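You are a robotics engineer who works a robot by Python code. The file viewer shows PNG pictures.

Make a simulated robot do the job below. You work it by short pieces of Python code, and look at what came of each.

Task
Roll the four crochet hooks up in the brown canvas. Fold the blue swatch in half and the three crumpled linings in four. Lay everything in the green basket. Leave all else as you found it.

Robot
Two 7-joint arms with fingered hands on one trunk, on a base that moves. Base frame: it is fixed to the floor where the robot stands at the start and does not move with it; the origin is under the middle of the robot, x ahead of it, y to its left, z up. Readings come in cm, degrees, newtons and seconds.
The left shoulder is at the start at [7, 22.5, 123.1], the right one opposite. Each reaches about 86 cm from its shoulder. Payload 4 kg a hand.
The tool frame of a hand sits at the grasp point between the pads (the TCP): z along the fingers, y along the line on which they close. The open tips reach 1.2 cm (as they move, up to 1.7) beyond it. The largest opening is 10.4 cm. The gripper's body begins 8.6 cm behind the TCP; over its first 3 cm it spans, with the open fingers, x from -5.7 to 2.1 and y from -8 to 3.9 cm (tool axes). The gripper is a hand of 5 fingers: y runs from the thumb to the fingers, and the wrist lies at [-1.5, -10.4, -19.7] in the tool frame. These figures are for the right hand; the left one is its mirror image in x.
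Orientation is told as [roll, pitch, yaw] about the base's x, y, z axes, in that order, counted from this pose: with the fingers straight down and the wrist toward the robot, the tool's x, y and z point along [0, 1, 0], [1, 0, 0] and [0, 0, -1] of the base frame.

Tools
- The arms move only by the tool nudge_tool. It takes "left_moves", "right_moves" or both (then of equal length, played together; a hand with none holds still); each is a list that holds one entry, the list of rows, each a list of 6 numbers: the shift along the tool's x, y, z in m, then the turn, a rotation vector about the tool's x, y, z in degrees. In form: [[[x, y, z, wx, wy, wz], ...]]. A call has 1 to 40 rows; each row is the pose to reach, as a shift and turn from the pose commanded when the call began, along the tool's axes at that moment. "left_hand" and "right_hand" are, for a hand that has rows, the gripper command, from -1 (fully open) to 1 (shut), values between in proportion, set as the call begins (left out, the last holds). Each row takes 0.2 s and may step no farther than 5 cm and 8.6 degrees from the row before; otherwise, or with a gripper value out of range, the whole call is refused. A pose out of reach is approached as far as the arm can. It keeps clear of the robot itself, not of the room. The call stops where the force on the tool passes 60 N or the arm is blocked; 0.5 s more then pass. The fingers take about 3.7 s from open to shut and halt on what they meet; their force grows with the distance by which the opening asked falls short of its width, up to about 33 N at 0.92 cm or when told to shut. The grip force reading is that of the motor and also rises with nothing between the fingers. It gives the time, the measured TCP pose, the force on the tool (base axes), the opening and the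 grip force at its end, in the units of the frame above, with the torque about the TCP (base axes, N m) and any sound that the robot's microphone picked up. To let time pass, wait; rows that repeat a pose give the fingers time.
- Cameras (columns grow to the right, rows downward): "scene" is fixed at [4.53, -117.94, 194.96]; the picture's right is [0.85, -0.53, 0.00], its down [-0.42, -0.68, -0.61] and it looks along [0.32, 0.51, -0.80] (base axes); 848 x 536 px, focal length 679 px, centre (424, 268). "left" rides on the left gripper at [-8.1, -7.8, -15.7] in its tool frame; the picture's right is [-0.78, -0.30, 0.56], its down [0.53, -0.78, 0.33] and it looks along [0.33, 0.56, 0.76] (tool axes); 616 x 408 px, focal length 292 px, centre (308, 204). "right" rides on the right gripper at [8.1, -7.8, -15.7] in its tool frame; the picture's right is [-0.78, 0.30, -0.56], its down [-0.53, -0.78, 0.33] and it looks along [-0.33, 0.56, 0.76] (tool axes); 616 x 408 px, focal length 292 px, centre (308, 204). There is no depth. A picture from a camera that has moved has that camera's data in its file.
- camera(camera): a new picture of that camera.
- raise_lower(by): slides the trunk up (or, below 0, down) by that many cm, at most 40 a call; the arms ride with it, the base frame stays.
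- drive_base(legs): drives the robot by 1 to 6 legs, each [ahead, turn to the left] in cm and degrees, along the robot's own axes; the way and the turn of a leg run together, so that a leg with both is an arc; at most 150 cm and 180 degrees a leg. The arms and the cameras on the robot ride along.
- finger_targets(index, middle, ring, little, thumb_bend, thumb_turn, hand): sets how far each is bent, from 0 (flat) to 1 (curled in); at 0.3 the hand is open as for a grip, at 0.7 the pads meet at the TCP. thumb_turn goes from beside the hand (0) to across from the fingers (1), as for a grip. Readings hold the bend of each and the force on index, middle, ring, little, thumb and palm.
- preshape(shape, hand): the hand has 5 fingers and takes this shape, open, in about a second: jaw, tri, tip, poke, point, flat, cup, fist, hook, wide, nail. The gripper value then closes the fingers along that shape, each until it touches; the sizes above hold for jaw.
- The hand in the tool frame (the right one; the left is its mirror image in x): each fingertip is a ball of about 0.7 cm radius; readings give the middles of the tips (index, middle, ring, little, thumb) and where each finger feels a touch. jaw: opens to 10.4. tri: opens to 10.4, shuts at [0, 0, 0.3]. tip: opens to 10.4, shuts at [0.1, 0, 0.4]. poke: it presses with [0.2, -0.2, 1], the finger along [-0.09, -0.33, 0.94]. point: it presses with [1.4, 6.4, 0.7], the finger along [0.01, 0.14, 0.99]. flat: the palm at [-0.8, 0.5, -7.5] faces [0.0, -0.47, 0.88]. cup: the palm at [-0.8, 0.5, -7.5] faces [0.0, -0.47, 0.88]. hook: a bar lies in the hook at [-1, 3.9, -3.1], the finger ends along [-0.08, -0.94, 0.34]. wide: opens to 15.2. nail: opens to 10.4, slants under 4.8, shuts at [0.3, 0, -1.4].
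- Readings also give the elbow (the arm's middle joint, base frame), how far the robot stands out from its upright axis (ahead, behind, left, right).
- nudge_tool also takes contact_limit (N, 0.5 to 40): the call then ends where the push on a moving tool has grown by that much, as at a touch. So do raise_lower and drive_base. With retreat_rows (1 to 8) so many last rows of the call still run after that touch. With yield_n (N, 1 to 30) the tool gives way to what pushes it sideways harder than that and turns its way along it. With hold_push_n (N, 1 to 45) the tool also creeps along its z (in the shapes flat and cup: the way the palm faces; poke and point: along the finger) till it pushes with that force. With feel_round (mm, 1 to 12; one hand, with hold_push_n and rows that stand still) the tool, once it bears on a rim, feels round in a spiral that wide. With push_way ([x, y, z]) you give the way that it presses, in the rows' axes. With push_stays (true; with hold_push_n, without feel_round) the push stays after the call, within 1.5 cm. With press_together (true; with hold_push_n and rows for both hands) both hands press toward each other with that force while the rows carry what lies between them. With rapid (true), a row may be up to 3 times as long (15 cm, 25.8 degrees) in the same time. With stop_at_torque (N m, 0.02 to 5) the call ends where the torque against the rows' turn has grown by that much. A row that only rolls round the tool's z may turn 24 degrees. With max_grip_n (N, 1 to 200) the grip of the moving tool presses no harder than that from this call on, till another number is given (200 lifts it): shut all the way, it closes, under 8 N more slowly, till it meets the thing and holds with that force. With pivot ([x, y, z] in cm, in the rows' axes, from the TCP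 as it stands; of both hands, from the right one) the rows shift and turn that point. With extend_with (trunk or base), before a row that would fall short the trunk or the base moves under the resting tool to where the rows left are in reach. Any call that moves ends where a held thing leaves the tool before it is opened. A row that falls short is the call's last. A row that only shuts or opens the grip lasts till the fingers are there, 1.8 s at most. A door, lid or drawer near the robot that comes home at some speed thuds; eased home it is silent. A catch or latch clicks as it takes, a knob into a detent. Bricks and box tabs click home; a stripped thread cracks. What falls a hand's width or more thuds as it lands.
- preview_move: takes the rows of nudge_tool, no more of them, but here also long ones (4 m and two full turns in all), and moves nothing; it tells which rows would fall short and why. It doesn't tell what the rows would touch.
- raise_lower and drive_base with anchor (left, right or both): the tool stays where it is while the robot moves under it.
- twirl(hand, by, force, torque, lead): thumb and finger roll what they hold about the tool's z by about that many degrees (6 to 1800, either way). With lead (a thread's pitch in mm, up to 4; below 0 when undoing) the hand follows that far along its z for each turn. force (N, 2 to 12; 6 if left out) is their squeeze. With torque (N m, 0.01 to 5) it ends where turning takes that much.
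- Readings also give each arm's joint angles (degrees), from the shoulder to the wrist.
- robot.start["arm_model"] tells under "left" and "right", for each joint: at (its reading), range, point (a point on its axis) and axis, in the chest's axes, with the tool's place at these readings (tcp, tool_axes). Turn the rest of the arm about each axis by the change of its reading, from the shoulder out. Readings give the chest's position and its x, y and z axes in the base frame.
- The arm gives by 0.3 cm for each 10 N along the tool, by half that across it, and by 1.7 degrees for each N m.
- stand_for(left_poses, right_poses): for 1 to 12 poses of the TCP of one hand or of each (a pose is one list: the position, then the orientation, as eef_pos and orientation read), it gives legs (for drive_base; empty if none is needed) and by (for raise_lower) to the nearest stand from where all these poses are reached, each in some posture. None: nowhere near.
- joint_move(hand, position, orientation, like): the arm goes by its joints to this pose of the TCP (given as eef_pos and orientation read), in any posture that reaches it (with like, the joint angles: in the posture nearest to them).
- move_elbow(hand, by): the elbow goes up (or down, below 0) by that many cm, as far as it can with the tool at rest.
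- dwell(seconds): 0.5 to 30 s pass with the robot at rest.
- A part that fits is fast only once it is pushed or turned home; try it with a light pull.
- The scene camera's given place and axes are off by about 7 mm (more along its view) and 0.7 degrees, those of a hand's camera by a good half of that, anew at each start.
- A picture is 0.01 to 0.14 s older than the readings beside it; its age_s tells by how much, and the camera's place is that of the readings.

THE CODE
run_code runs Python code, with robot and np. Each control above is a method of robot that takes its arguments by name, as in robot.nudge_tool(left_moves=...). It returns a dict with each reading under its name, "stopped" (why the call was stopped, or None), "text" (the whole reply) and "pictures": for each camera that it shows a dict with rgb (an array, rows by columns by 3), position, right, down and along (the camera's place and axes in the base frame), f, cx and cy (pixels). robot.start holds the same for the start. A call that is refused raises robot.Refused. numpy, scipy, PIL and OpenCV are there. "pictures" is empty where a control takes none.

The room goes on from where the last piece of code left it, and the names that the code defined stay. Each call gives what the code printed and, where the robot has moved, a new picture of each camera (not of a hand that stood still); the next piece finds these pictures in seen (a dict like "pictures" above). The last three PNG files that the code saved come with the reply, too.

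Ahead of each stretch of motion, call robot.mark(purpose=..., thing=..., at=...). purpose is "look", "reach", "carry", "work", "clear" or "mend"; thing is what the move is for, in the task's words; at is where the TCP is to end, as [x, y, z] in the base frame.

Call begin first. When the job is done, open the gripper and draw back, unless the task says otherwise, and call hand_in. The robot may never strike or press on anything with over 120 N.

Request:
begin()

```text
The code runs in /workdir/runs/start0.
t: 0.0
left_eef_pos: [43.51, -7.31, 96.07]
left_orientation: [0.0, 0.0, 0.0]
left_ft_force: [0.0, 0.0, 0.0]
left_ft_torque: [0.0, 0.0, 0.0]
left_width: 10.36
left_gripper_force: 0.0
left_shape: jaw
left_bend: [0.3, 0.3, 0.3, 0.3, 0.3, 0.97]
left_finger forces: [0.1, 0.0, 0.1, 0.0, 0.0, 0.1]
left_fingertips: [[-0.6, 5.78, 0.31], [1.12, 5.8, 0.4], [2.77, 5.99, 0.02], [4.29, 5.7, -1.92], [0.02, -5.91, 0.22]]
left_joint angles: [81.1, 7.0, -95.7, 112.0, 43.6, -97.0, 104.5]
left_elbow: [39.6, 24.5, 117.7]
right_eef_pos: [20.15, -58.34, 90.96]
right_orientation: [0.0, 0.0, 0.0]
right_ft_force: [0.0, 0.0, 0.0]
right_ft_torque: [0.0, 0.0, 0.0]
right_width: 10.36
right_gripper_force: 0.0
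right_shape: jaw
right_bend: [0.3, 0.3, 0.3, 0.3, 0.3, 0.97]
right_finger forces: [0.0, 0.0, 0.0, 0.1, 0.0, 0.0]
right_fingertips: [[0.64, 5.88, 0.26], [-1.03, 5.91, 0.41], [-2.89, 5.81, 0.12], [-4.3, 5.65, -1.89], [0.0, -5.83, 0.24]]
right_joint angles: [21.3, 124.7, -93.6, 111.4, 54.4, 23.2, 35.8]
right_elbow: [0.6, -50.8, 139.0]
trunk travel left (down, up): [-72.6, 21.4]
robot x, y, heading: [0.18, -0.04, 0.1]
stands out: [51.0, 27.0, 31.0, 65.0]
chest position: [0.02, -0.03, 123.05]
chest axes: [[1.0, 0.0, -0.0001], [0.0, 1.0, 0.0002], [0.0001, -0.0002, 1.0]]
at 0 s; pictures: scene, right, left
```

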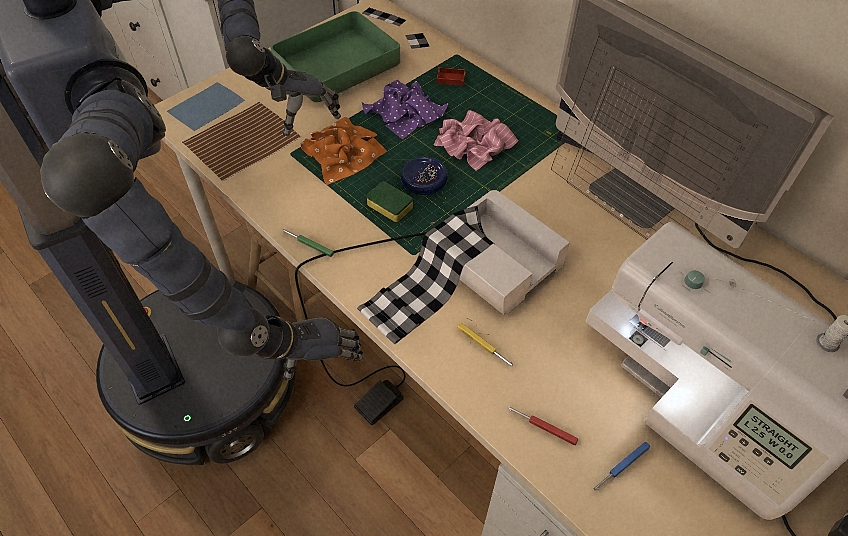

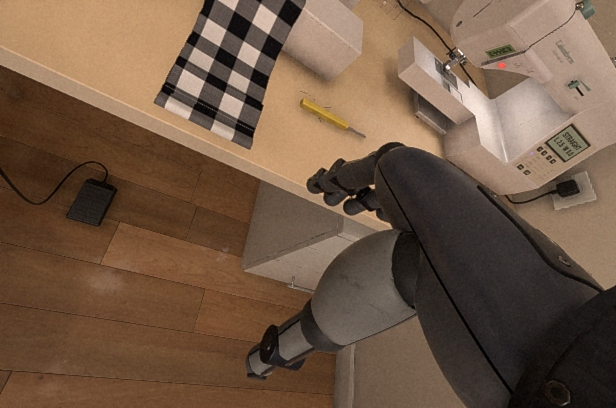

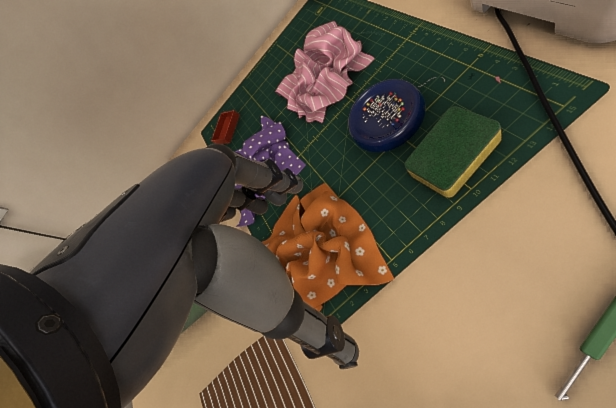

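```python
import numpy as np, cv2, json
from PIL import Image
S=robot.start
print(S.keys())
for k,v in S['pictures'].items():
    print(k,{a:(b if a!='rgb' else b.shape) for a,b in v.items()})
print(S['arm_model'])
def crop(p,x0,y0,x1,y1,sc,name,grid=True):
    im=p['rgb'] if isinstance(p,dict) else p
    c=cv2.resize(np.ascontiguousarray(im[y0:y1,x0:x1]),None,fx=sc,fy=sc,interpolation=cv2.INTER_CUBIC)
    if grid:
        st=20 if sc>=3 else 50
        for x in range((x0//st+1)*st,x1,st):
            X=int((x-x0+0.5)*sc); cv2.line(c,(X,0),(X,8),(255,255,0),1); cv2.putText(c,str(x),(X-12,20),cv2.FONT_HERSHEY_SIMPLEX,0.4,(255,255,0),1)
        for y in range((y0//st+1)*st,y1,st):
            Y=int((y-y0+0.5)*sc); cv2.line(c,(0,Y),(8,Y),(255,255,0),1); cv2.putText(c,str(y),(10,Y+4),cv2.FONT_HERSHEY_SIMPLEX,0.4,(255,255,0),1)
    Image.fromarray(c).save(name)
sc0=S['pictures']['scene']
crop(sc0,150,0,550,260,3,'a.png')
crop(sc0,260,180,680,520,3,'b.png')
crop(S['pictures']['left'],0,0,616,408,2,'c.png')
```

```text
dict_keys(['stopped', 'text', 't', 'left_eef_pos', 'left_orientation', 'left_ft_force', 'left_ft_torque', 'left_width', 'left_gripper_force', 'left_shape', 'left_bend', 'left_finger forces', 'left_fingertips', 'left_joint angles', 'left_elbow', 'right_eef_pos', 'right_orientation', 'right_ft_force', 'right_ft_torque', 'right_width', 'right_gripper_force', 'right_shape', 'right_bend', 'right_finger forces', 'right_fingertips', 'right_joint angles', 'right_elbow', 'trunk travel left (down, up)', 'robot x, y, heading', 'stands out', 'chest position', 'chest axes', 'pictures', 'arm_model'])
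scene {'position': array([   4.53, -117.94,  194.96]), 'right': array([ 0.8507, -0.5257,  0.    ]), 'down': array([-0.4185, -0.6772, -0.6052]), 'along': array([ 0.3182,  0.5148, -0.7961]), 'f': 678.7, 'cx': 424.0, 'cy': 268.0, 'age_s': 0.101, 'rgb': (536, 848, 3)}
right {'position': array([ 12.41, -50.26, 106.67]), 'right': array([ 0.2968, -0.7764,  0.556 ]), 'down': array([-0.7764, -0.5352, -0.333 ]), 'along': array([ 0.556 , -0.3329, -0.7616]), 'f': 291.5, 'cx': 308.0, 'cy': 204.0, 'age_s': 0.032, 'rgb': (408, 616, 3)}
left {'position': array([ 35.74, -15.47, 111.8 ]), 'right': array([-0.2949, -0.7764, -0.5569]), 'down': array([-0.7778,  0.5336, -0.3321]), 'along': array([ 0.5551,  0.3351, -0.7613]), 'f': 291.5, 'cx': 308.0, 'cy': 204.0, 'age_s': 0.037, 'rgb': (408, 616, 3)}
{'left': {'at': [81.09, 6.98, -95.69, 112.03, 43.55, -97.05, 104.45], 'range': [[-66.0, 170.0], [-23.0, 147.0], [-147.0, 147.0], [2.0, 144.0], [-164.0, 164.0], [-115.0, 115.0], [-172.0, 172.0]], 'point': [[6.99, 15.53, 0.0], [6.99, 22.53, 0.0], [16.69, 23.73, -1.52], [39.55, 24.56, -5.3], [38.76, 14.51, -6.17], [33.04, -5.75, -7.23], [36.35, -5.76, -11.63]], 'axis': [[0.0, -1.0, 0.0002], [0.1547, 0.0002, 0.988], [-0.9806, -0.1214, 0.1536], [-0.1659, 0.0982, -0.9812], [0.2713, 0.9612, 0.0504], [-0.7735, 0.2489, -0.5829], [-0.6018, 0.0004, 0.7986]], 'slides': [False, False, False, False, False, False, False], 'tcp': [43.48, -7.27, -26.96], 'tool_axes': [[-0.0003, 1.0, -0.0008], [1.0, 0.0003, 0.0], [0.0, -0.0008, -1.0]]}, 'right': {'at': [21.31, 124.74, -93.59, 111.39, 54.36, 23.15, 35.8], 'range': [[-66.0, 170.0], [-23.0, 147.0], [-147.0, 147.0], [2.0, 144.0], [-164.0, 164.0], [-115.0, 115.0], [-172.0, 172.0]], 'point': [[6.99, -15.47, 0.01], [6.99, -22.47, 0.01], [4.93, -30.61, 5.27], [0.63, -50.73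, 15.96], [3.38, -54.95, 7.19], [9.68, -59.8, -12.33], [12.99, -59.8, -16.73]], 'axis': [[0.0, -1.0, 0.0002], [-0.9316, -0.0001, -0.3636], [-0.2072, -0.8217, 0.531], [0.9485, -0.0356, 0.3149], [0.2988, -0.23, -0.9262], [0.467, -0.8112, 0.3521], [0.602, -0.0001, -0.7985]], 'slides': [False, False, False, False, False, False, False], 'tcp': [20.13, -58.3, -32.06], 'tool_axes': [[0.0001, 1.0, 0.0], [1.0, -0.0001, 0.0002], [0.0002, 0.0, -1.0]]}}
at 0 s; pictures: a.png, b.png, c.png
```

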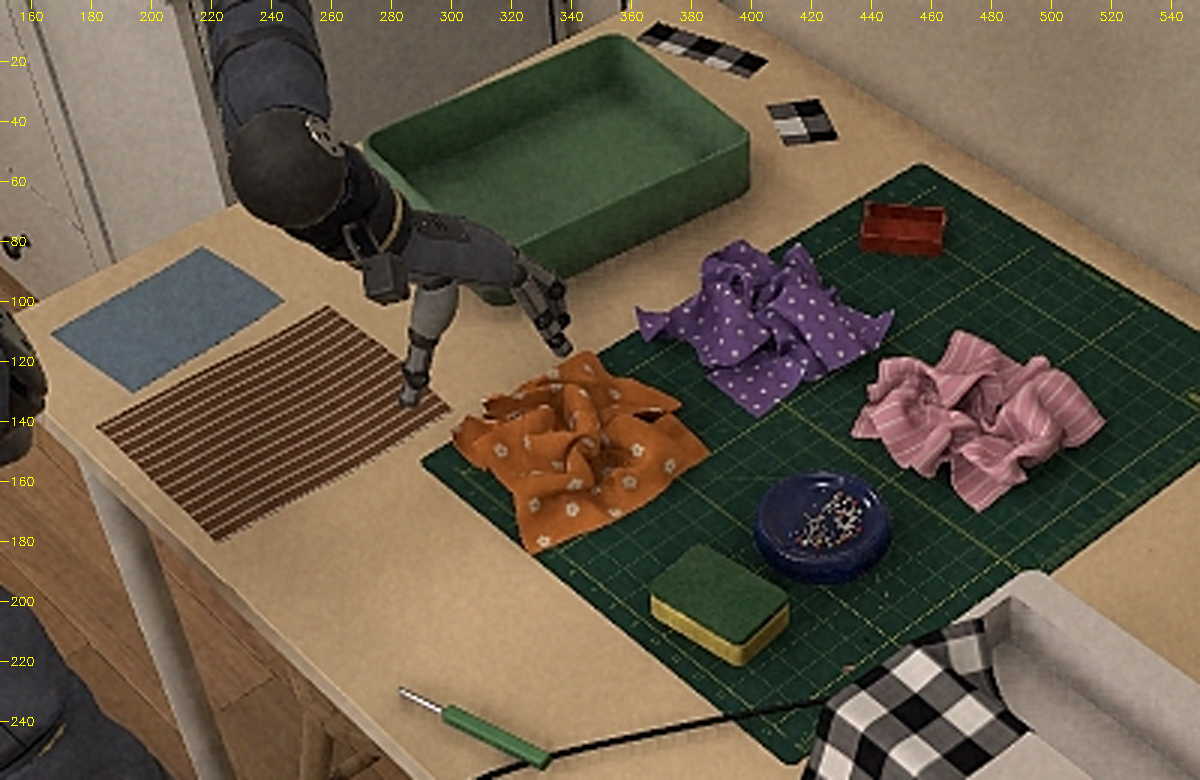

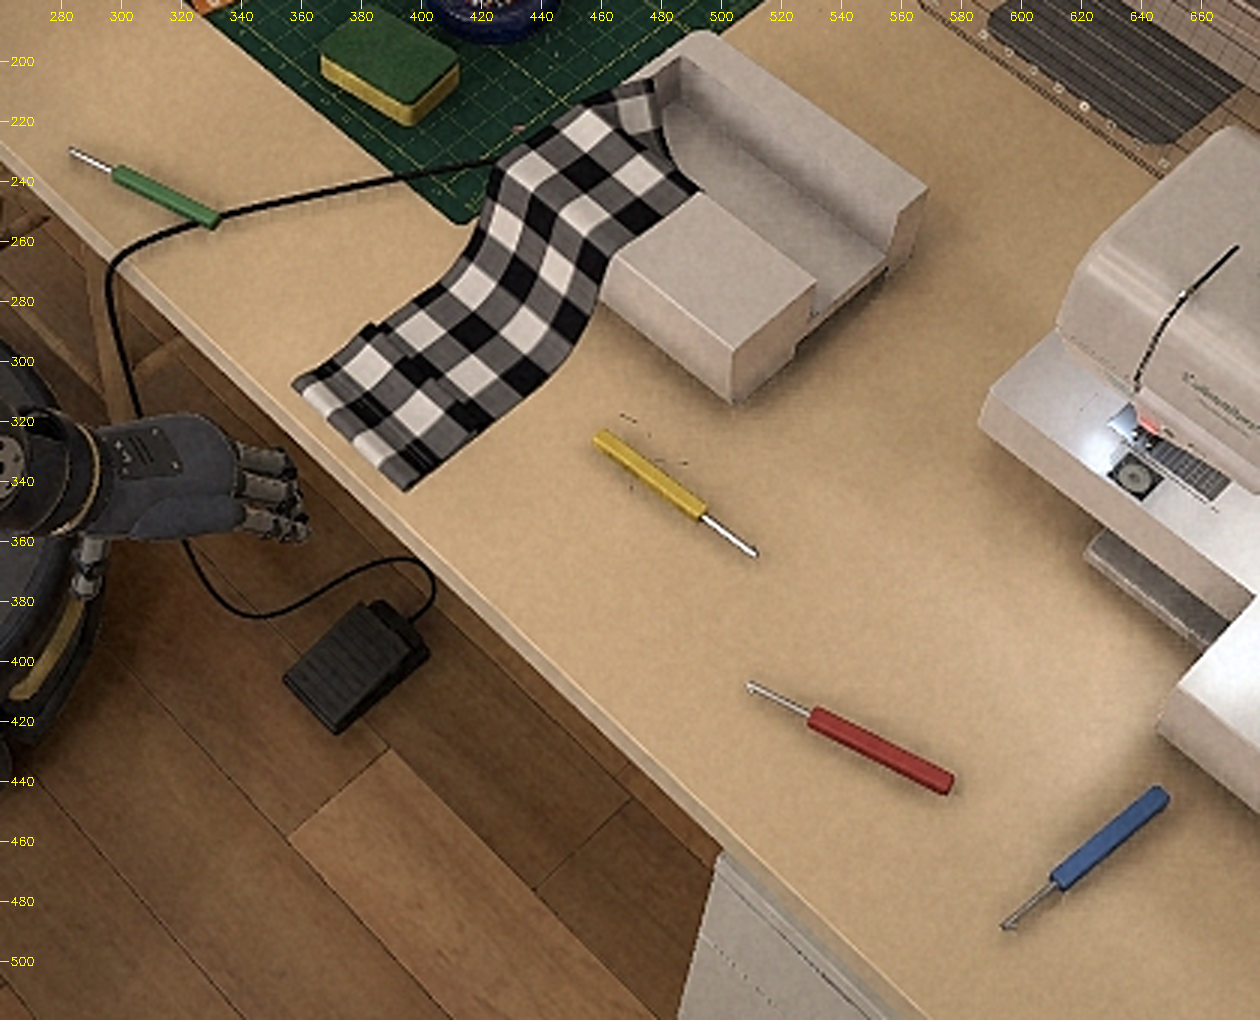

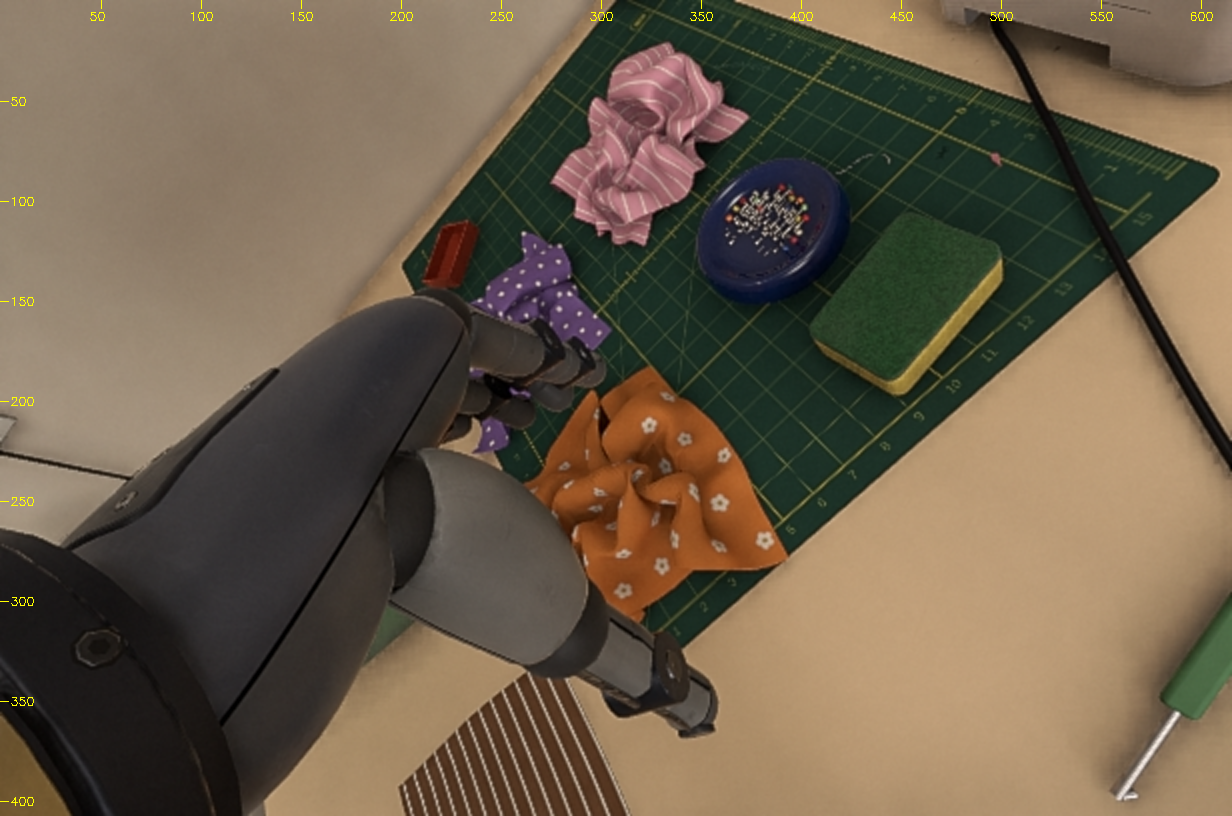

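```python
def ray(p,u,v):
    d=p['along']+p['right']*(u-p['cx'])/p['f']+p['down']*(v-p['cy'])/p['f']
    return np.array(p['position'],float),d/np.linalg.norm(d)
def onz(p,u,v,z):
    o,d=ray(p,u,v); return o+d*(z-o[2])/d[2]
def proj(p,X):
    X=np.array(X,float)-p['position']; z=X@p['along']
    return np.array([p['cx']+p['f']*(X@p['right'])/z,p['cy']+p['f']*(X@p['down'])/z]).T
def tri(*obs):
    A=np.zeros((3,3));b=np.zeros(3);R=[]
    for p,u,v in obs:
        o,d=ray(p,u,v);M=np.eye(3)-np.outer(d,d);A+=M;b+=M@o;R.append((o,M))
    X=np.linalg.solve(A,b)
    return X.round(2),[round(float(np.linalg.norm(M@(X-o))),2) for o,M in R]
L0=S['pictures']['left'];R0=S['pictures']['right']
print(tri((sc0,411,254),(L0,608,87)))
print(tri((sc0,283.5,230),(L0,559,398)))
print(tri((sc0,327,183),(L0,393,279)))
print(tri((sc0,357,308),(R0,154,100)))
print(tri((sc0,394,343),(R0,251,149)))
print(tri((sc0,512,364),(R0,365,136)))
print(tri((sc0,456,54),(L0,201,132)))
print(tri((sc0,432,222.5),(L0,498,79)))
def topview(p,z,x0,x1,y0,y1,sc,name=None,grid=5):
    # picture: up=+x, left=+y
    W=int((y1-y0)*sc);H=int((x1-x0)*sc)
    yy=y1-(np.arange(W)+.5)/sc; xx=x1-(np.arange(H)+.5)/sc
    Y,X=np.meshgrid(yy,xx);P=np.stack([X,Y,np.full_like(X,z)],-1).reshape(-1,3)
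    Q=P-p['position'];zz=Q@p['along']
    u=p['cx']+p['f']*(Q@p['right'])/zz;v=p['cy']+p['f']*(Q@p['down'])/zz
    u[zz<=0]=-10
    im=cv2.remap(np.ascontiguousarray(p['rgb']),u.reshape(H,W).astype('f4'),v.reshape(H,W).astype('f4'),cv2.INTER_CUBIC)
    raw=im.copy()
    if grid:
        ov=im.copy()
        for x in range(int(np.ceil(x0/grid))*grid,int(x1)+1,grid):
            r=int((x1-x)*sc);cv2.line(ov,(0,r),(W,r),(0,255,255),1)
        for y in range(int(np.ceil(y0/grid))*grid,int(y1)+1,grid):
            c=int((y1-y)*sc);cv2.line(ov,(c,0),(c,H),(0,255,255),1)
        im=cv2.addWeighted(ov,.25,im,.75,0)
        for x in range(int(np.ceil(x0/grid))*grid,int(x1)+1,grid):
            r=int((x1-x)*sc);cv2.putText(im,str(x),(2,r-2),cv2.FONT_HERSHEY_SIMPLEX,0.4,(255,255,0),1)
        for y in range(int(np.ceil(y0/grid))*grid,int(y1)+1,grid):
            c=int((y1-y)*sc);cv2.putText(im,str(y),(c+2,12),cv2.FONT_HERSHEY_SIMPLEX,0.4,(255,255,0),1)
    if name: Image.fromarray(im).save(name)
    return raw
topview(sc0,75,20,110,-115,55,9,'a.png',10)
```

```text
(array([ 52.24, -35.79,  75.69]), [0.41, 0.41])
(array([ 30.39, -14.91,  76.2 ]), [0.08, 0.08])
(array([45.37, -6.83, 76.33]), [0.17, 0.17])
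(array([ 35.04, -41.47,  74.85]), [0.39, 0.39])
(array([ 37.23, -53.5 ,  75.26]), [0.24, 0.24])
(array([ 55.02, -69.97,  75.38]), [0.48, 0.48])
(array([102.14,  22.27,  74.71]), [0.28, 0.28])
(array([ 61.14, -30.22,  75.54]), [0.27, 0.27])
at 0 s; pictures: a.png
```

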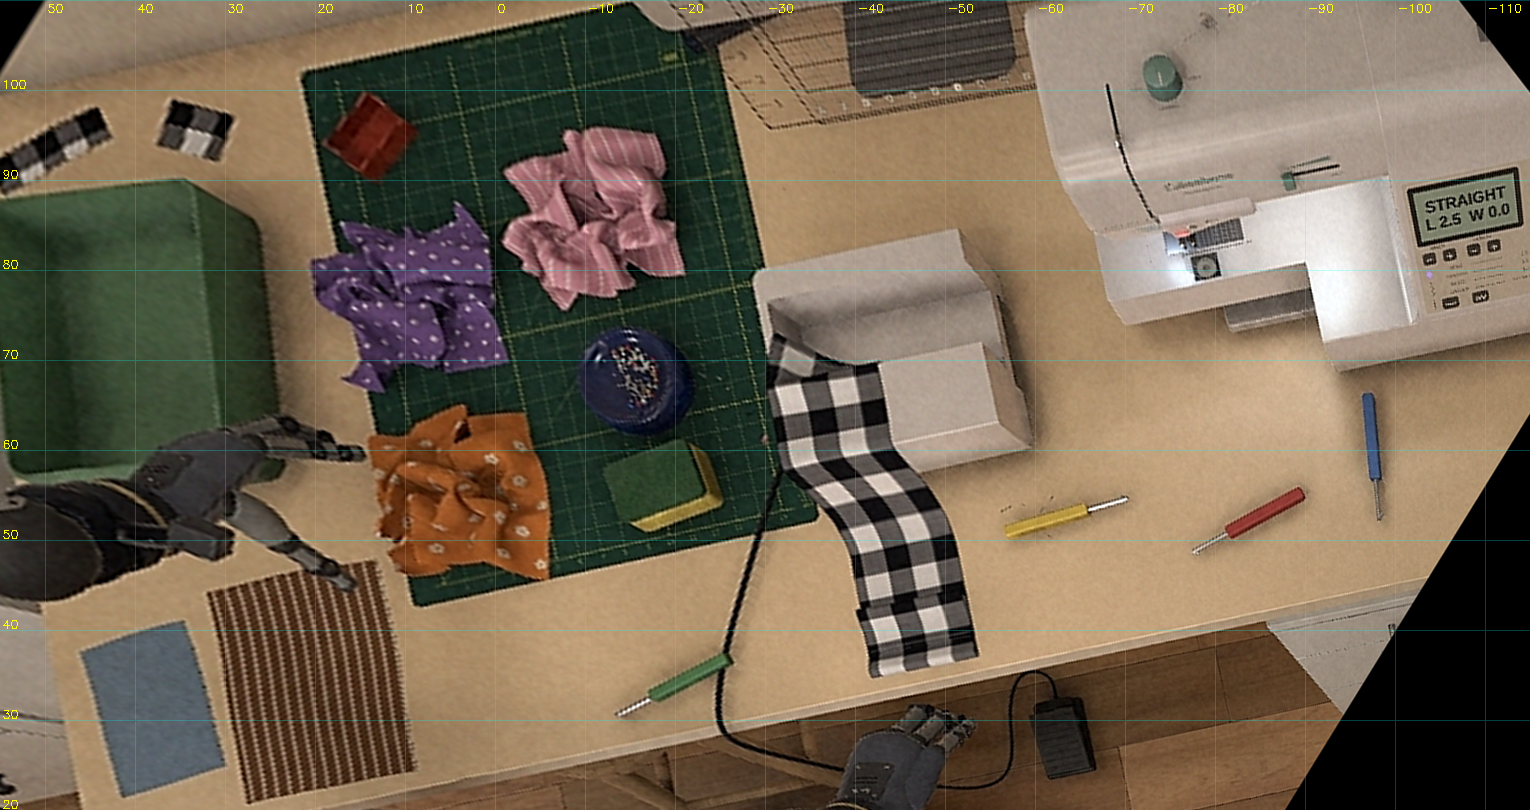

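```python
topview(sc0,1,-50,110,-130,80,6,'a.png',10)
crop(sc0,80,200,440,480,3.5,'b.png')
for n,(u,v) in dict(pedal1=(355,406),pedal2=(371,424),pedal3=(403,398),pedal4=(384,380),cord1=(345,385),cord2=(398,366),leg=(228,283),cab=(484,536)).items():
    print(n,onz(sc0,u,v,1).round(1))
print(tri((sc0,371,424),(R0,99,226)),tri((sc0,355,406),(R0,66,218)))
print('table edge',[onz(sc0,u,v,75).round(1) for u,v in [(160,107),(200,167),(300,262),(400,360),(500,459),(570,520)]])
for z in (80,81,82,83):
    print('basket',z,[onz(sc0,u,v,z).round(1) for u,v in [(271,46),(354,10),(400,45)]])
print(onz(sc0,399,63,75).round(1))
```

```text
pedal1 [ 35.5 -27.1   1. ]
pedal2 [ 36.8 -34.9   1. ]
pedal3 [ 49.6 -32.6   1. ]
pedal4 [ 47.6 -24.    1. ]
cord1 [ 36.2 -19.    1. ]
cord2 [ 54. -22.   1.]
leg [19.7 38.2  1. ]
cab [ 47.3 -80.3   1. ]
(array([ 37.76, -33.72,  -1.35]), [0.59, 0.59]) (array([ 36.4 , -24.91,  -3.49]), [0.22, 0.22])
table edge [array([20.4, 43.8, 75. ]), array([21.5, 16.1, 75. ]), array([ 29.8, -24.4,  75. ]), array([ 36.1, -57.6,  75. ]), array([ 41.2, -85. ,  75. ]), array([  45.2, -100.3,   75. ])]
basket 80 [array([55.1, 46.4, 80. ]), array([83.6, 49.9, 80. ]), array([86.5, 27.6, 80. ])]
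basket 81 [array([54.7, 44.9, 81. ]), array([83. , 48.4, 81. ]), array([85.7, 26.3, 81. ])]
basket 82 [array([54.3, 43.5, 82. ]), array([82.3, 47. , 82. ]), array([85., 25., 82.])]
basket 83 [array([53.8, 42.1, 83. ]), array([81.6, 45.5, 83. ]), array([84.3, 23.8, 83. ])]
[85.4 26.5 75. ]
at 0 s; pictures: a.png, b.png
```

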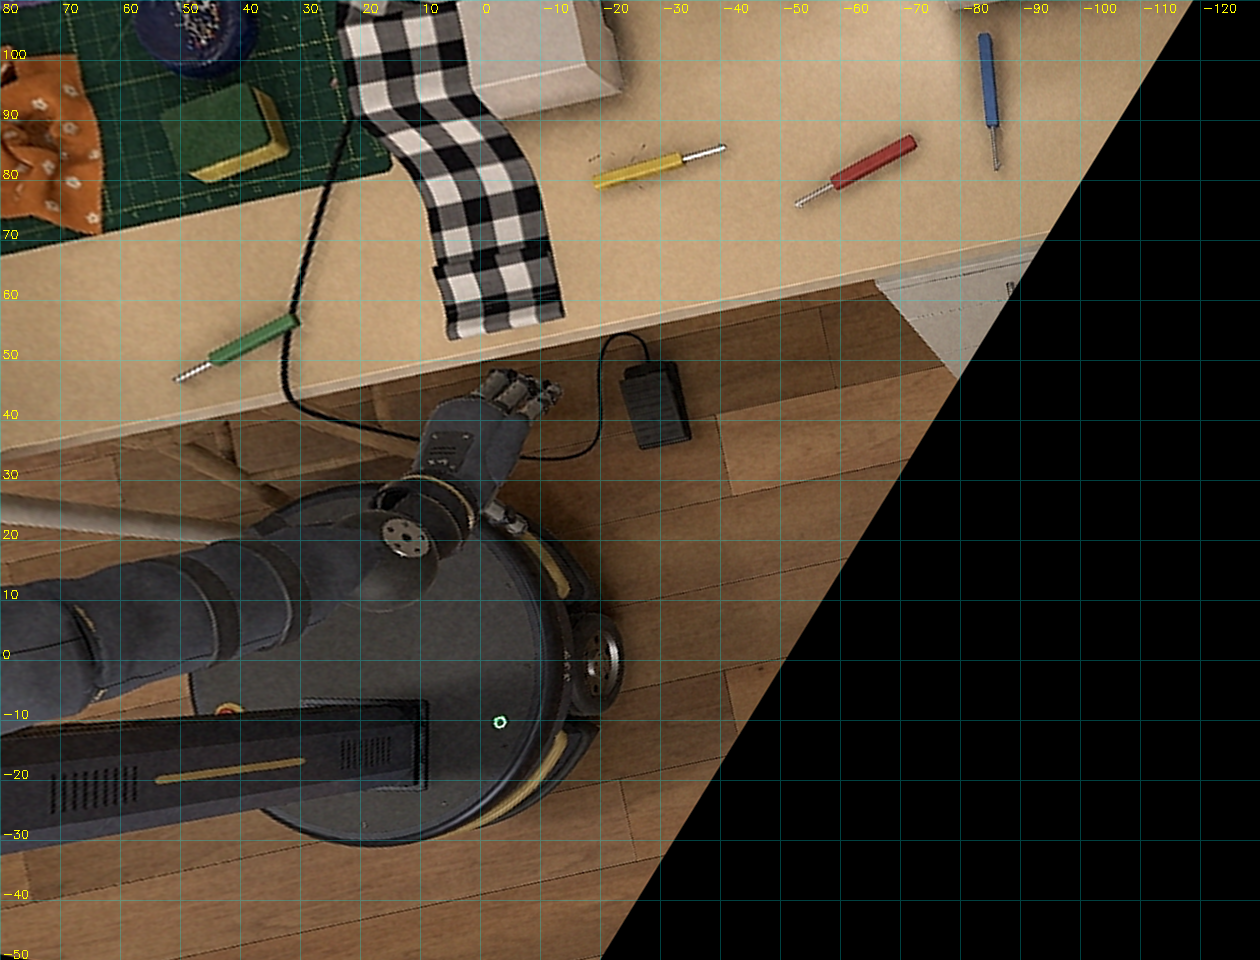

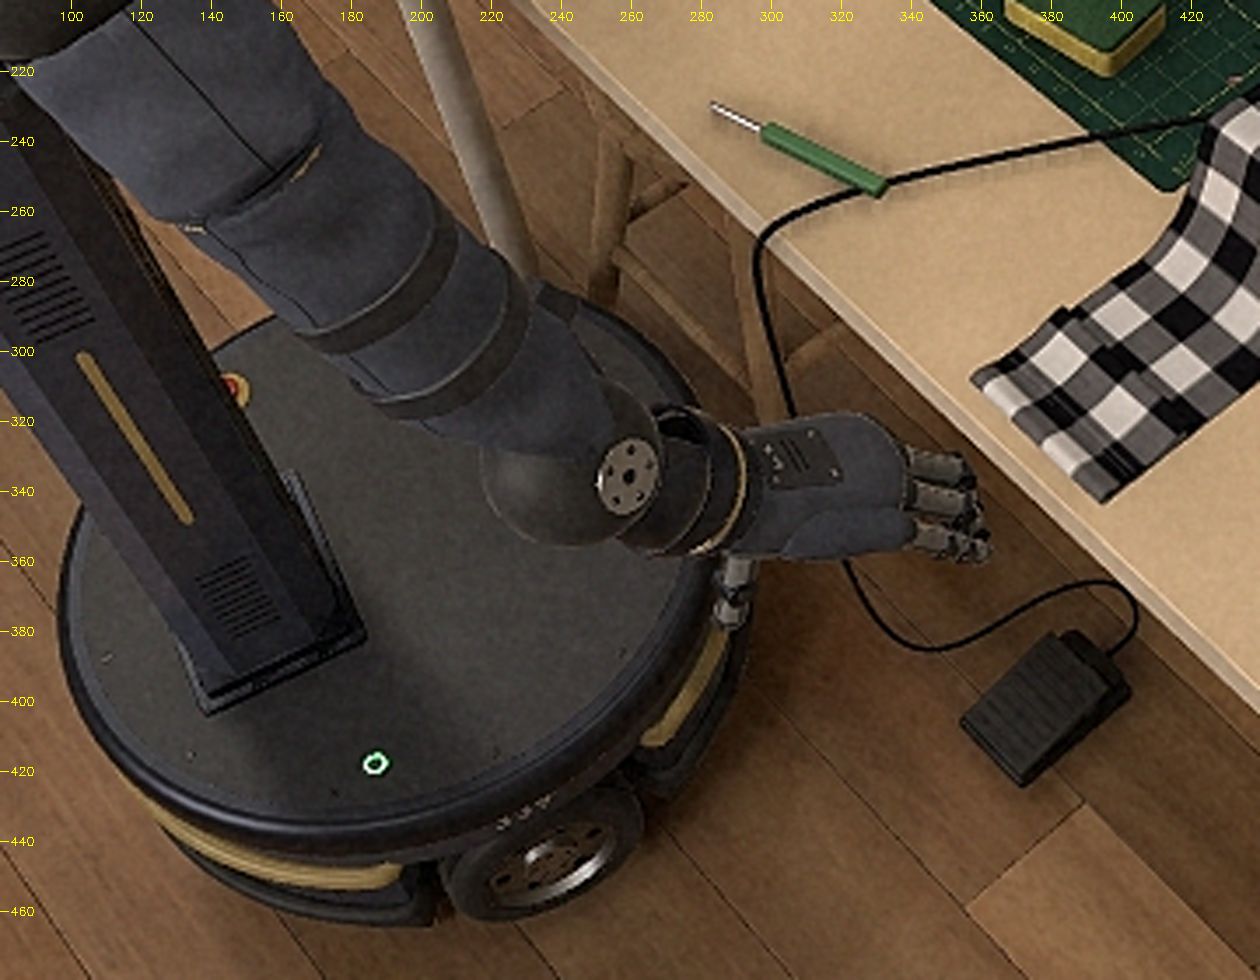

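```python
from scipy.spatial.transform import Rotation as Rot, Slerp
from scipy.optimize import least_squares
from scipy.interpolate import PchipInterpolator, CubicSpline
Rb=np.array([[0,1,0],[1,0,0],[0,0,-1.]])
def Rrpy(o): return Rot.from_euler('xyz',o,degrees=True).as_matrix()@Rb
def rpy(R): return Rot.from_matrix(R@Rb.T).as_euler('xyz',degrees=True)
def Rz(a): return Rot.from_euler('z',a,degrees=True).as_matrix()
def Rx(a): return Rot.from_euler('x',a,degrees=True).as_matrix()
def Ry(a): return Rot.from_euler('y',a,degrees=True).as_matrix()
TA=11.0; RT=Rz(TA)
def B(p): return RT@np.array(p,float)      # table -> base
def T(p): return np.array(p,float)@RT      # base -> table
AM=S['arm_model']
def rod(a,t):
    K=np.array([[0,-a[2],a[1]],[a[2],0,-a[0]],[-a[1],a[0],0]]);return np.eye(3)+np.sin(t)*K+(1-np.cos(t))*K@K
MOD={h:dict(at=np.array(AM[h]['at']),rg=np.array(AM[h]['range']),pt=np.array(AM[h]['point']),ax=np.array([np.array(a)/np.linalg.norm(a) for a in AM[h]['axis']]),tcp=np.array(AM[h]['tcp']),R=Rot.from_matrix(np.array(AM[h]['tool_axes']).T).as_matrix()) for h in AM}
def fk(h,q):
    m=MOD[h];R=np.eye(3);t=np.zeros(3);P=[];A=[]
    for i in range(7):
        P.append(R@m['pt'][i]+t);A.append(R@m['ax'][i])
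        Ri=rod(m['ax'][i],np.radians(q[i]-m['at'][i]))
        t=t+R@(m['pt'][i]-Ri@m['pt'][i]);R=R@Ri
    return R@m['tcp']+t,R@m['R'],np.array(P),np.array(A)
def ik(h,p,R,q0,it=80,marg=3):
    m=MOD[h];q=np.array(q0,float)
    for _ in range(it):
        pp,RR,P,A=fk(h,q)
        e=np.r_[p-pp,20*Rot.from_matrix(R@RR.T).as_rotvec()]
        if np.linalg.norm(e)<0.02:break
        J=np.vstack([np.cross(A,pp-P).T,20*A.T])
        act=np.ones(7,bool)
        for k in range(3):
            Ja=J*act;dq=np.degrees(Ja.T@np.linalg.solve(Ja@Ja.T+2*np.eye(6),e))
            bad=((q<=m['rg'][:,0]+marg+1e-6)&(dq<0))|((q>=m['rg'][:,1]-marg-1e-6)&(dq>0))
            if not (bad&act).any():break
            act&=~bad
        dq*=min(1,15/max(1e-9,abs(dq).max()))
        q=np.clip(q+dq,m['rg'][:,0]+marg,m['rg'][:,1]-marg)
    return q,float(np.linalg.norm(e)),P
for h in MOD:
    p,R,P,A=fk(h,MOD[h]['at']);print(h,p,np.linalg.norm(P[3]-P[1]),np.linalg.norm(P[5]-P[3]),np.linalg.norm(p-P[5]))
    print(max(np.linalg.norm(fk(h,[0,0,0,e,0,0,0])[2][5]-P[1]) for e in range(2,40)))
def tview(p,z,u0,u1,v0,v1,sc,name=None,grid=5):
    q=dict(p);
    for k in('position','right','down','along'):q[k]=T(p[k])
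    return topview(q,z,u0,u1,v0,v1,sc,name,grid)
def tz(p,u,v,z): return T(onz(p,u,v,z))
tview(sc0,75,20,100,-45,50,14,'a.png',5)
tview(sc0,75.7,20,60,-120,-55,20,'b.png',5)
tview(L0,75.3,20,100,-50,25,14,'c.png',5)
```

```text
left [ 43.48  -7.27 -26.96] 33.05093795945887 31.061247560263897 22.373575932335893
64.11323270389715
right [ 20.13 -58.3  -32.06] 33.067804583915155 31.056263458439425 22.37689433321792
64.12336574248049
at 0 s; pictures: a.png, b.png, c.png
```

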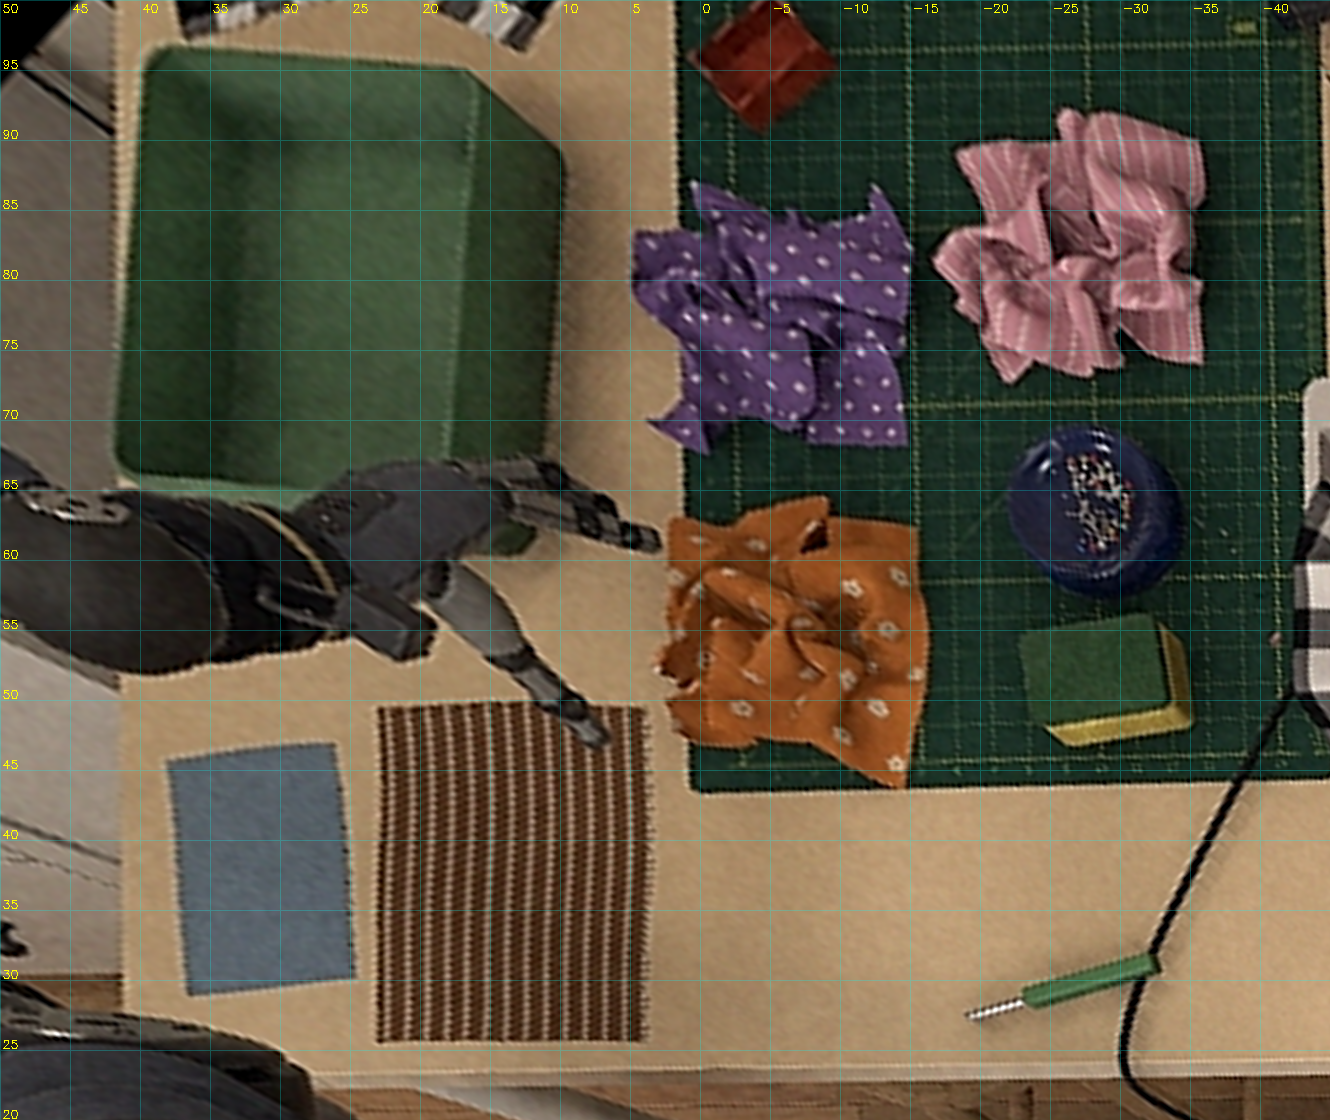

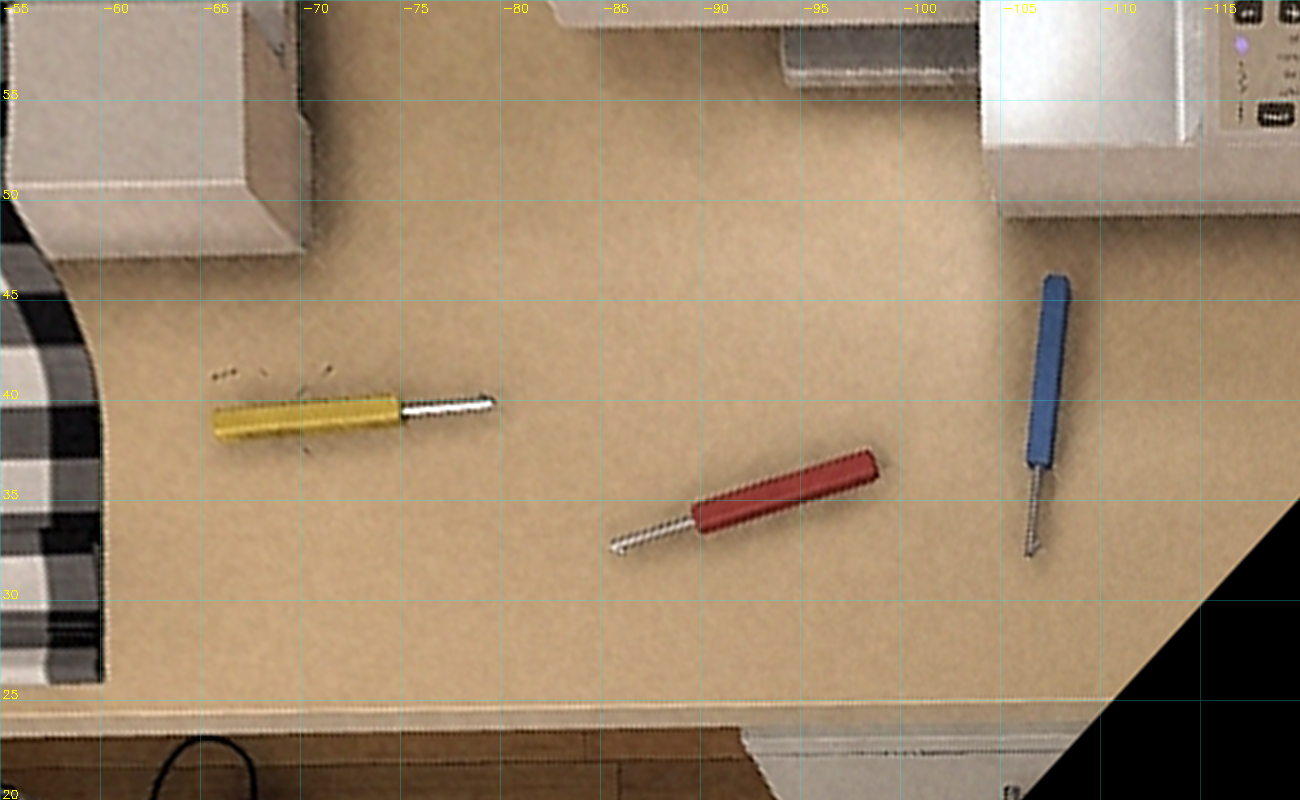

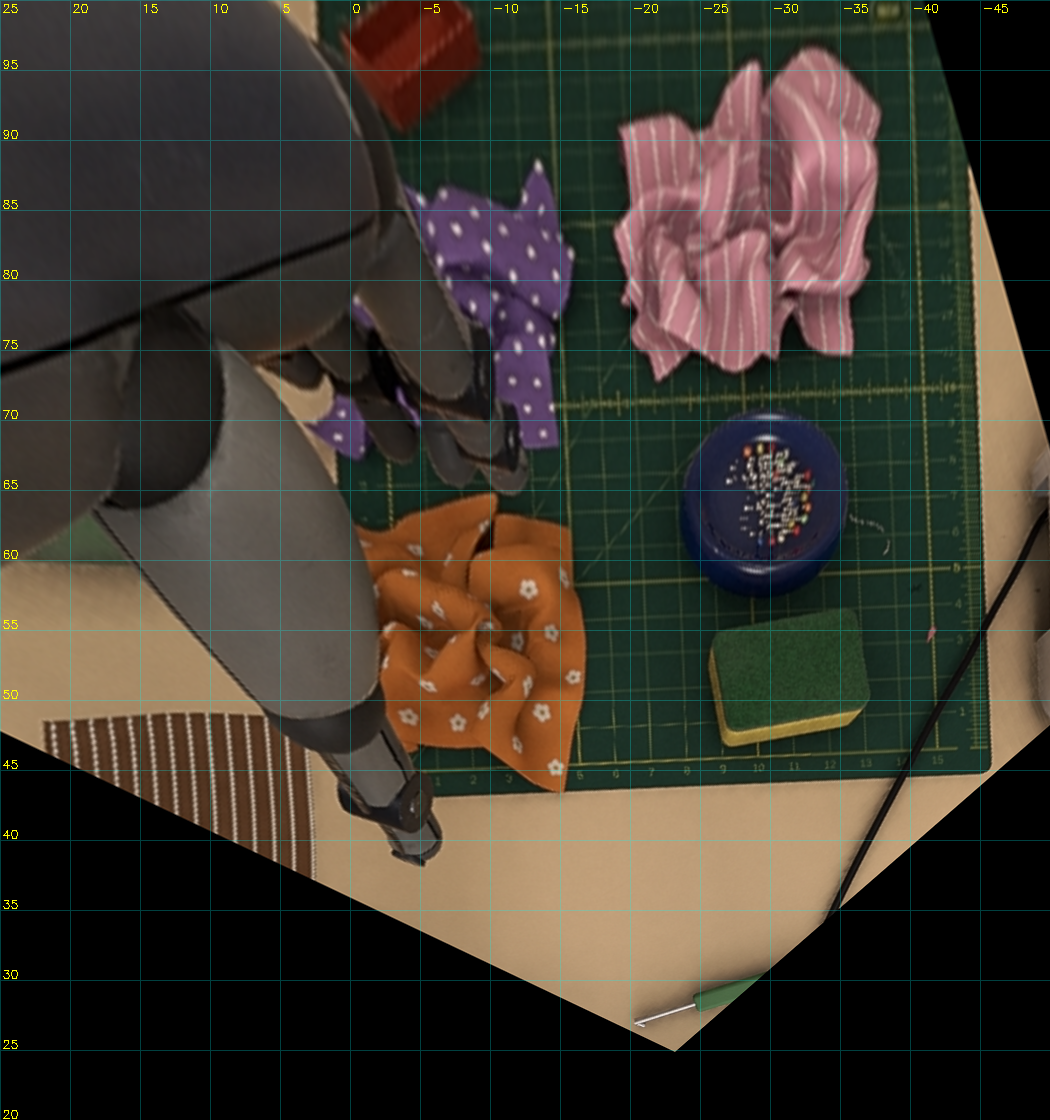

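```python
tview(R0,0,-70,50,-170,10,6,'a.png',10)
ST={'last':S}
CMD={h:(np.array(S[h+'_eef_pos']),Rrpy(S[h+'_orientation'])) for h in('left','right')}
def meas(h,r=None):
    r=r or ST['last']; return np.array(r[h+'_eef_pos'],float),Rrpy(r[h+'_orientation'])
def Rt(yaw=0,pitch=0,roll=0):
    # table-frame yaw; pitch, roll about the yawed axes
    return Rz(yaw)@Ry(pitch)@Rx(roll)@Rb
def cur(h): p,R=CMD[h]; return T(p),RT.T@R
def ang(Ra,Rc): return np.degrees(np.linalg.norm(Rot.from_matrix(Ra.T@Rc).as_rotvec()))
def dense(start,wps,n=400):
    P=np.array([start[0]]+[np.array(w[0],float) for w in wps]);Rs=[start[1]]
    for w in wps: Rs.append(Rs[-1] if w[1] is None else w[1])
    d=[max(np.linalg.norm(P[i+1]-P[i]),ang(Rs[i],Rs[i+1])*0.5,1e-3) for i in range(len(wps))]
    s=np.r_[0,np.cumsum(d)];ss=np.linspace(0,s[-1],n)
    return PchipInterpolator(s,P)(ss),Slerp(s,Rot.from_matrix(np.array(Rs)))(ss)
def path(h,wps,v=4.0,w=7.5,n=None,start=None,ease=True):
    P,Rr=dense(start or cur(h),wps)
    ds=np.maximum(np.linalg.norm(np.diff(P,axis=0),axis=1)/v,np.degrees((Rr[:-1].inv()*Rr[1:]).magnitude())/w)+1e-9
    c=np.r_[0,np.cumsum(ds)]
    N=n or max(1,int(np.ceil(c[-1]))+(2 if ease and c[-1]>1.5 else 0))
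    wt=np.ones(N)
    if ease and N>=4: wt[0]=wt[-1]=0.3; wt[1]=wt[-2]=0.7
    t=np.cumsum(wt)/wt.sum()*c[-1]
    sl=Slerp(c,Rr)
    return [(np.array([np.interp(x,c,P[:,k]) for k in range(3)]),sl(min(x,c[-1])).as_matrix()) for x in t]
def torows(h,poses):
    p0,R0_=cur(h)
    return [[float(x) for x in np.r_[R0_.T@(p-p0)/100,Rot.from_matrix(R0_.T@R).as_rotvec(degrees=True)]] for p,R in poses]
def tips(h,r=None):
    r=r or ST['last'];p,R=meas(h,r);return T(p+np.array(r[h+'_fingertips'])@R.T)
def show(r,hs=('left','right')):
    print('t',r['t'],'stopped:',r['stopped'])
    for h in hs:
        if h+'_eef_pos' not in r: continue
        p,R=meas(h,r);tp=tips(h,r)
        print(' ',h,'uvz',T(p).round(2),'rpy(table)',rpy(RT.T@R).round(1),'F',T(r[h+'_ft_force']).round(1),'w',r[h+'_width'],'gf',r[h+'_gripper_force'],'ff',r[h+'_finger forces'])
        print('    idx',tp[0].round(2),'thb',tp[4].round(2),'mid',tp[1].round(1),'q',r[h+'_joint angles'],'elb',T(r[h+'_elbow']).round(0))
    known=('t:','left_','right_','trunk travel','robot x','stands out','chest ')
    ex=[l for l in r['text'].split('\n') if not l.startswith(known) or 'touch' in l]
    if ex: print('  |',' | '.join(ex))
def upd(r,sync=()):
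    d=dict(ST['last']);d.update(r);ST['last']=d
    for h in sync: CMD[h]=meas(h)
    return r
LOG=[]
def run(left=None,right=None,lg=None,rg=None,quiet=False,**kw):
    ps={h:list(x) for h,x in(('left',left),('right',right)) if x is not None}
    n=max(len(x) for x in ps.values())
    for h in ps: ps[h]+= [ps[h][-1]]*(n-len(ps[h]))
    a=dict(kw)
    for h in ps: a[h+'_moves']=[torows(h,ps[h])]
    if lg is not None:a['left_hand']=float(lg)
    if rg is not None:a['right_hand']=float(rg)
    r=robot.nudge_tool(**a);upd(r);LOG.append(r)
    for h in ps:
        p,R=ps[h][-1];pm,Rm=meas(h)
        err=np.linalg.norm(B(p)-pm)
        if r['stopped'] or 'hold_push_n' in kw or err>0.6:
            CMD[h]=(pm,RT@R if ang(RT@R,Rm)<1.5 else Rm)
            if err>0.6 and not r['stopped'] and 'hold_push_n' not in kw: print('!! off by',round(err,2),h)
        else: CMD[h]=(B(p),RT@R)
    if not quiet: show(r,tuple(ps))
    return r
def prev(left=None,right=None):
    a={h+'_moves':[torows(h,x)] for h,x in(('left',left),('right',right)) if x is not None}
    print(robot.preview_move(**a)['text'])
def mark(purpose,thing,at): robot.mark(purpose=purpose,thing=thing,at=[float(x) for x in B(at).round(1)])
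def g(w): return float(np.clip(1-w/5.2,-1,1))
def hold(h,n=1): return [cur(h)]*n
print(cur('left')[0],cur('right')[0])
prev(left=[(np.array([29.7,-27.3,80]),Rt(15)),(np.array([29.7,-27.3,75]),Rt(15)),(np.array([32,0,82]),Rt(0)),(np.array([34,11,75]),Rt(0))])
prev(right=[(np.array([39.2,-71.5,80]),Rt(5)),(np.array([39.2,-71.5,75]),Rt(5)),(np.array([38,-60,86]),Rt(0)),(np.array([38,-30,86]),Rt(0)),(np.array([36,-5,82]),Rt(0)),(np.array([36,15,76]),Rt(0))])
```

```text
[ 41.315785  -15.4777941  96.07     ] [  8.64799096 -61.11293114  90.96      ]
left hand would fall short: row 1, 2, 3 (row 1: the arm would meet the robot's body; short by 6.2 cm and 7.0 degrees; another posture of the arm reaches the last pose; with extend_with the robot looks for a place from which the rows are in reach)
left fingertips at the last pose, as now bent (base frame): [[37.1, 17.8, 74.7], [36.8, 19.5, 74.6], [36.6, 21.2, 75.0], [36.0, 22.6, 76.9], [25.5, 16.2, 74.8]]
right hand would fall short: row 4, 5, 6 (row 4: joint 5, 7 at its end (1 is at the shoulder); short by 1.0 cm and 0.0 degrees; the last pose is in reach with the trunk moved by -10.0 cm; with extend_with the robot looks for a place from which the rows are in reach)
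right fingertips at the last pose, as now bent (base frame): [[38.1, 23.3, 75.7], [38.5, 21.7, 75.6], [38.8, 20.0, 76.0], [38.9, 18.5, 77.9], [26.7, 20.5, 75.8]]
at 0 s; pictures: scene, a.png
```

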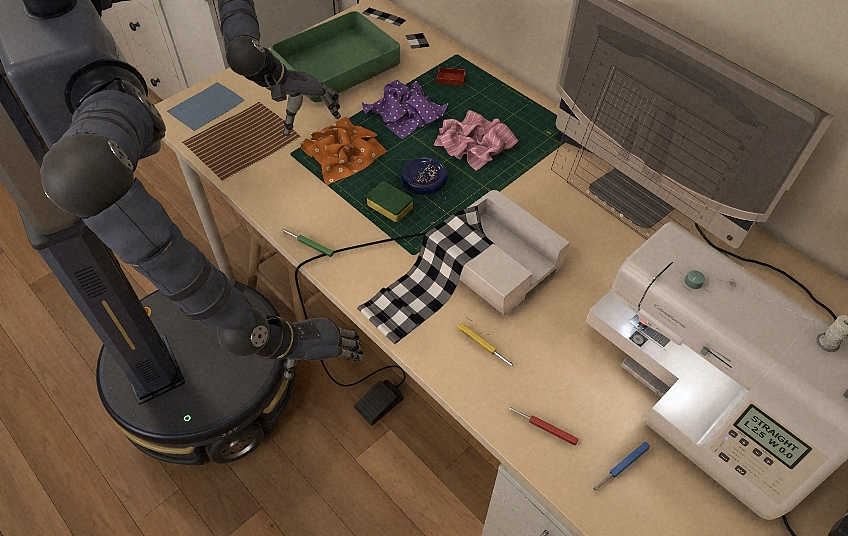

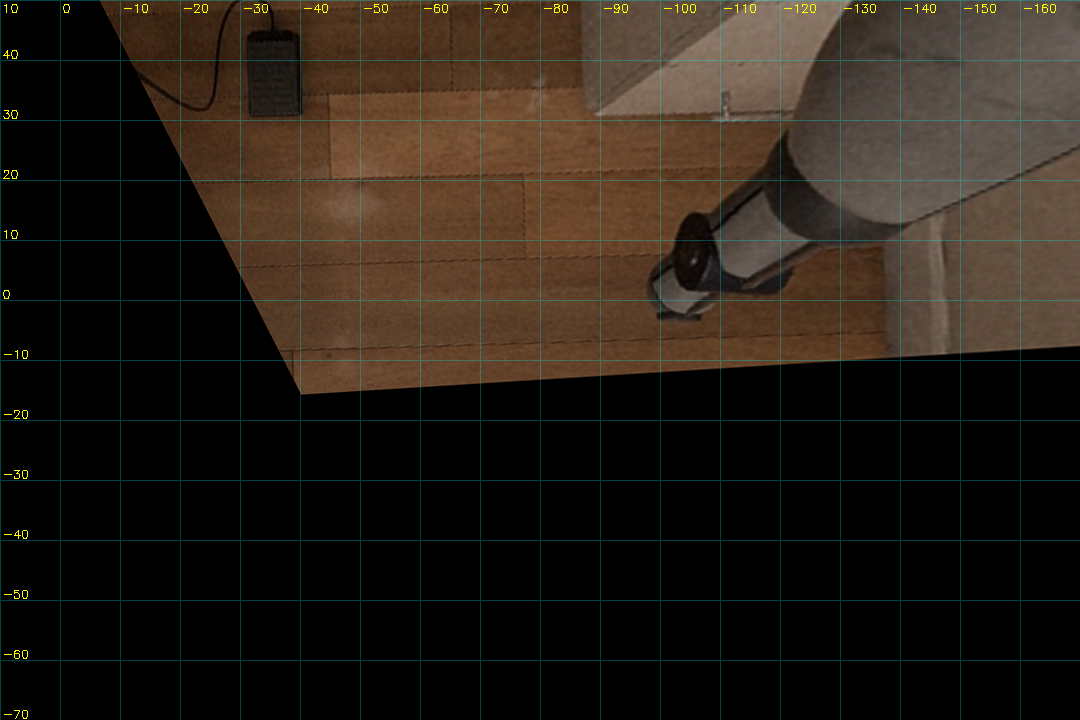

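```python
def P(u,v,z,yaw=0,pitch=0,roll=0): return (np.array([u,v,z],float),Rt(yaw,pitch,roll))
def prevq(left=None,right=None):
    a={h+'_moves':[torows(h,x)] for h,x in(('left',left),('right',right)) if x is not None}
    print(' / '.join(l for l in robot.preview_move(**a)['text'].split('\n') if 'fingertips' not in l))
prevq(left=[P(36,10,95,-40),P(32,34,93,-80)])
prevq(right=[P(24,-40,88,10),P(29.7,-27.3,80,15),P(29.7,-27.3,75,15),P(32,-15,81,10),P(35,0,80,0),P(35,12,75,0)])
prevq(right=[P(24,-40,88,10),P(29.7,-27.3,80,15),P(29.7,-27.3,75,15),P(32,-15,81,10),P(35,0,80,0),P(38,12,75,0)])
def pose6(p): return [float(x) for x in np.r_[B(p[0]),rpy(RT@p[1])]]
for ps in ([P(29.7,-27.3,75,15),P(35,12,75,0),P(39.2,-71.5,75,5),P(37,14.5,75,0)],):
    print(robot.stand_for(right_poses=[pose6(p) for p in ps])['text'])
```

```text
left hand would fall short: row 1, 2 (row 1: joint 4 at its end (1 is at the shoulder); short by 8.7 cm and 10.0 degrees; another posture of the arm reaches the last pose; with extend_with the robot looks for a place from which the rows are in reach)
every row is in reach
every row is in reach
legs: []
by: -10.0
at 0 s; pictures: scene
```

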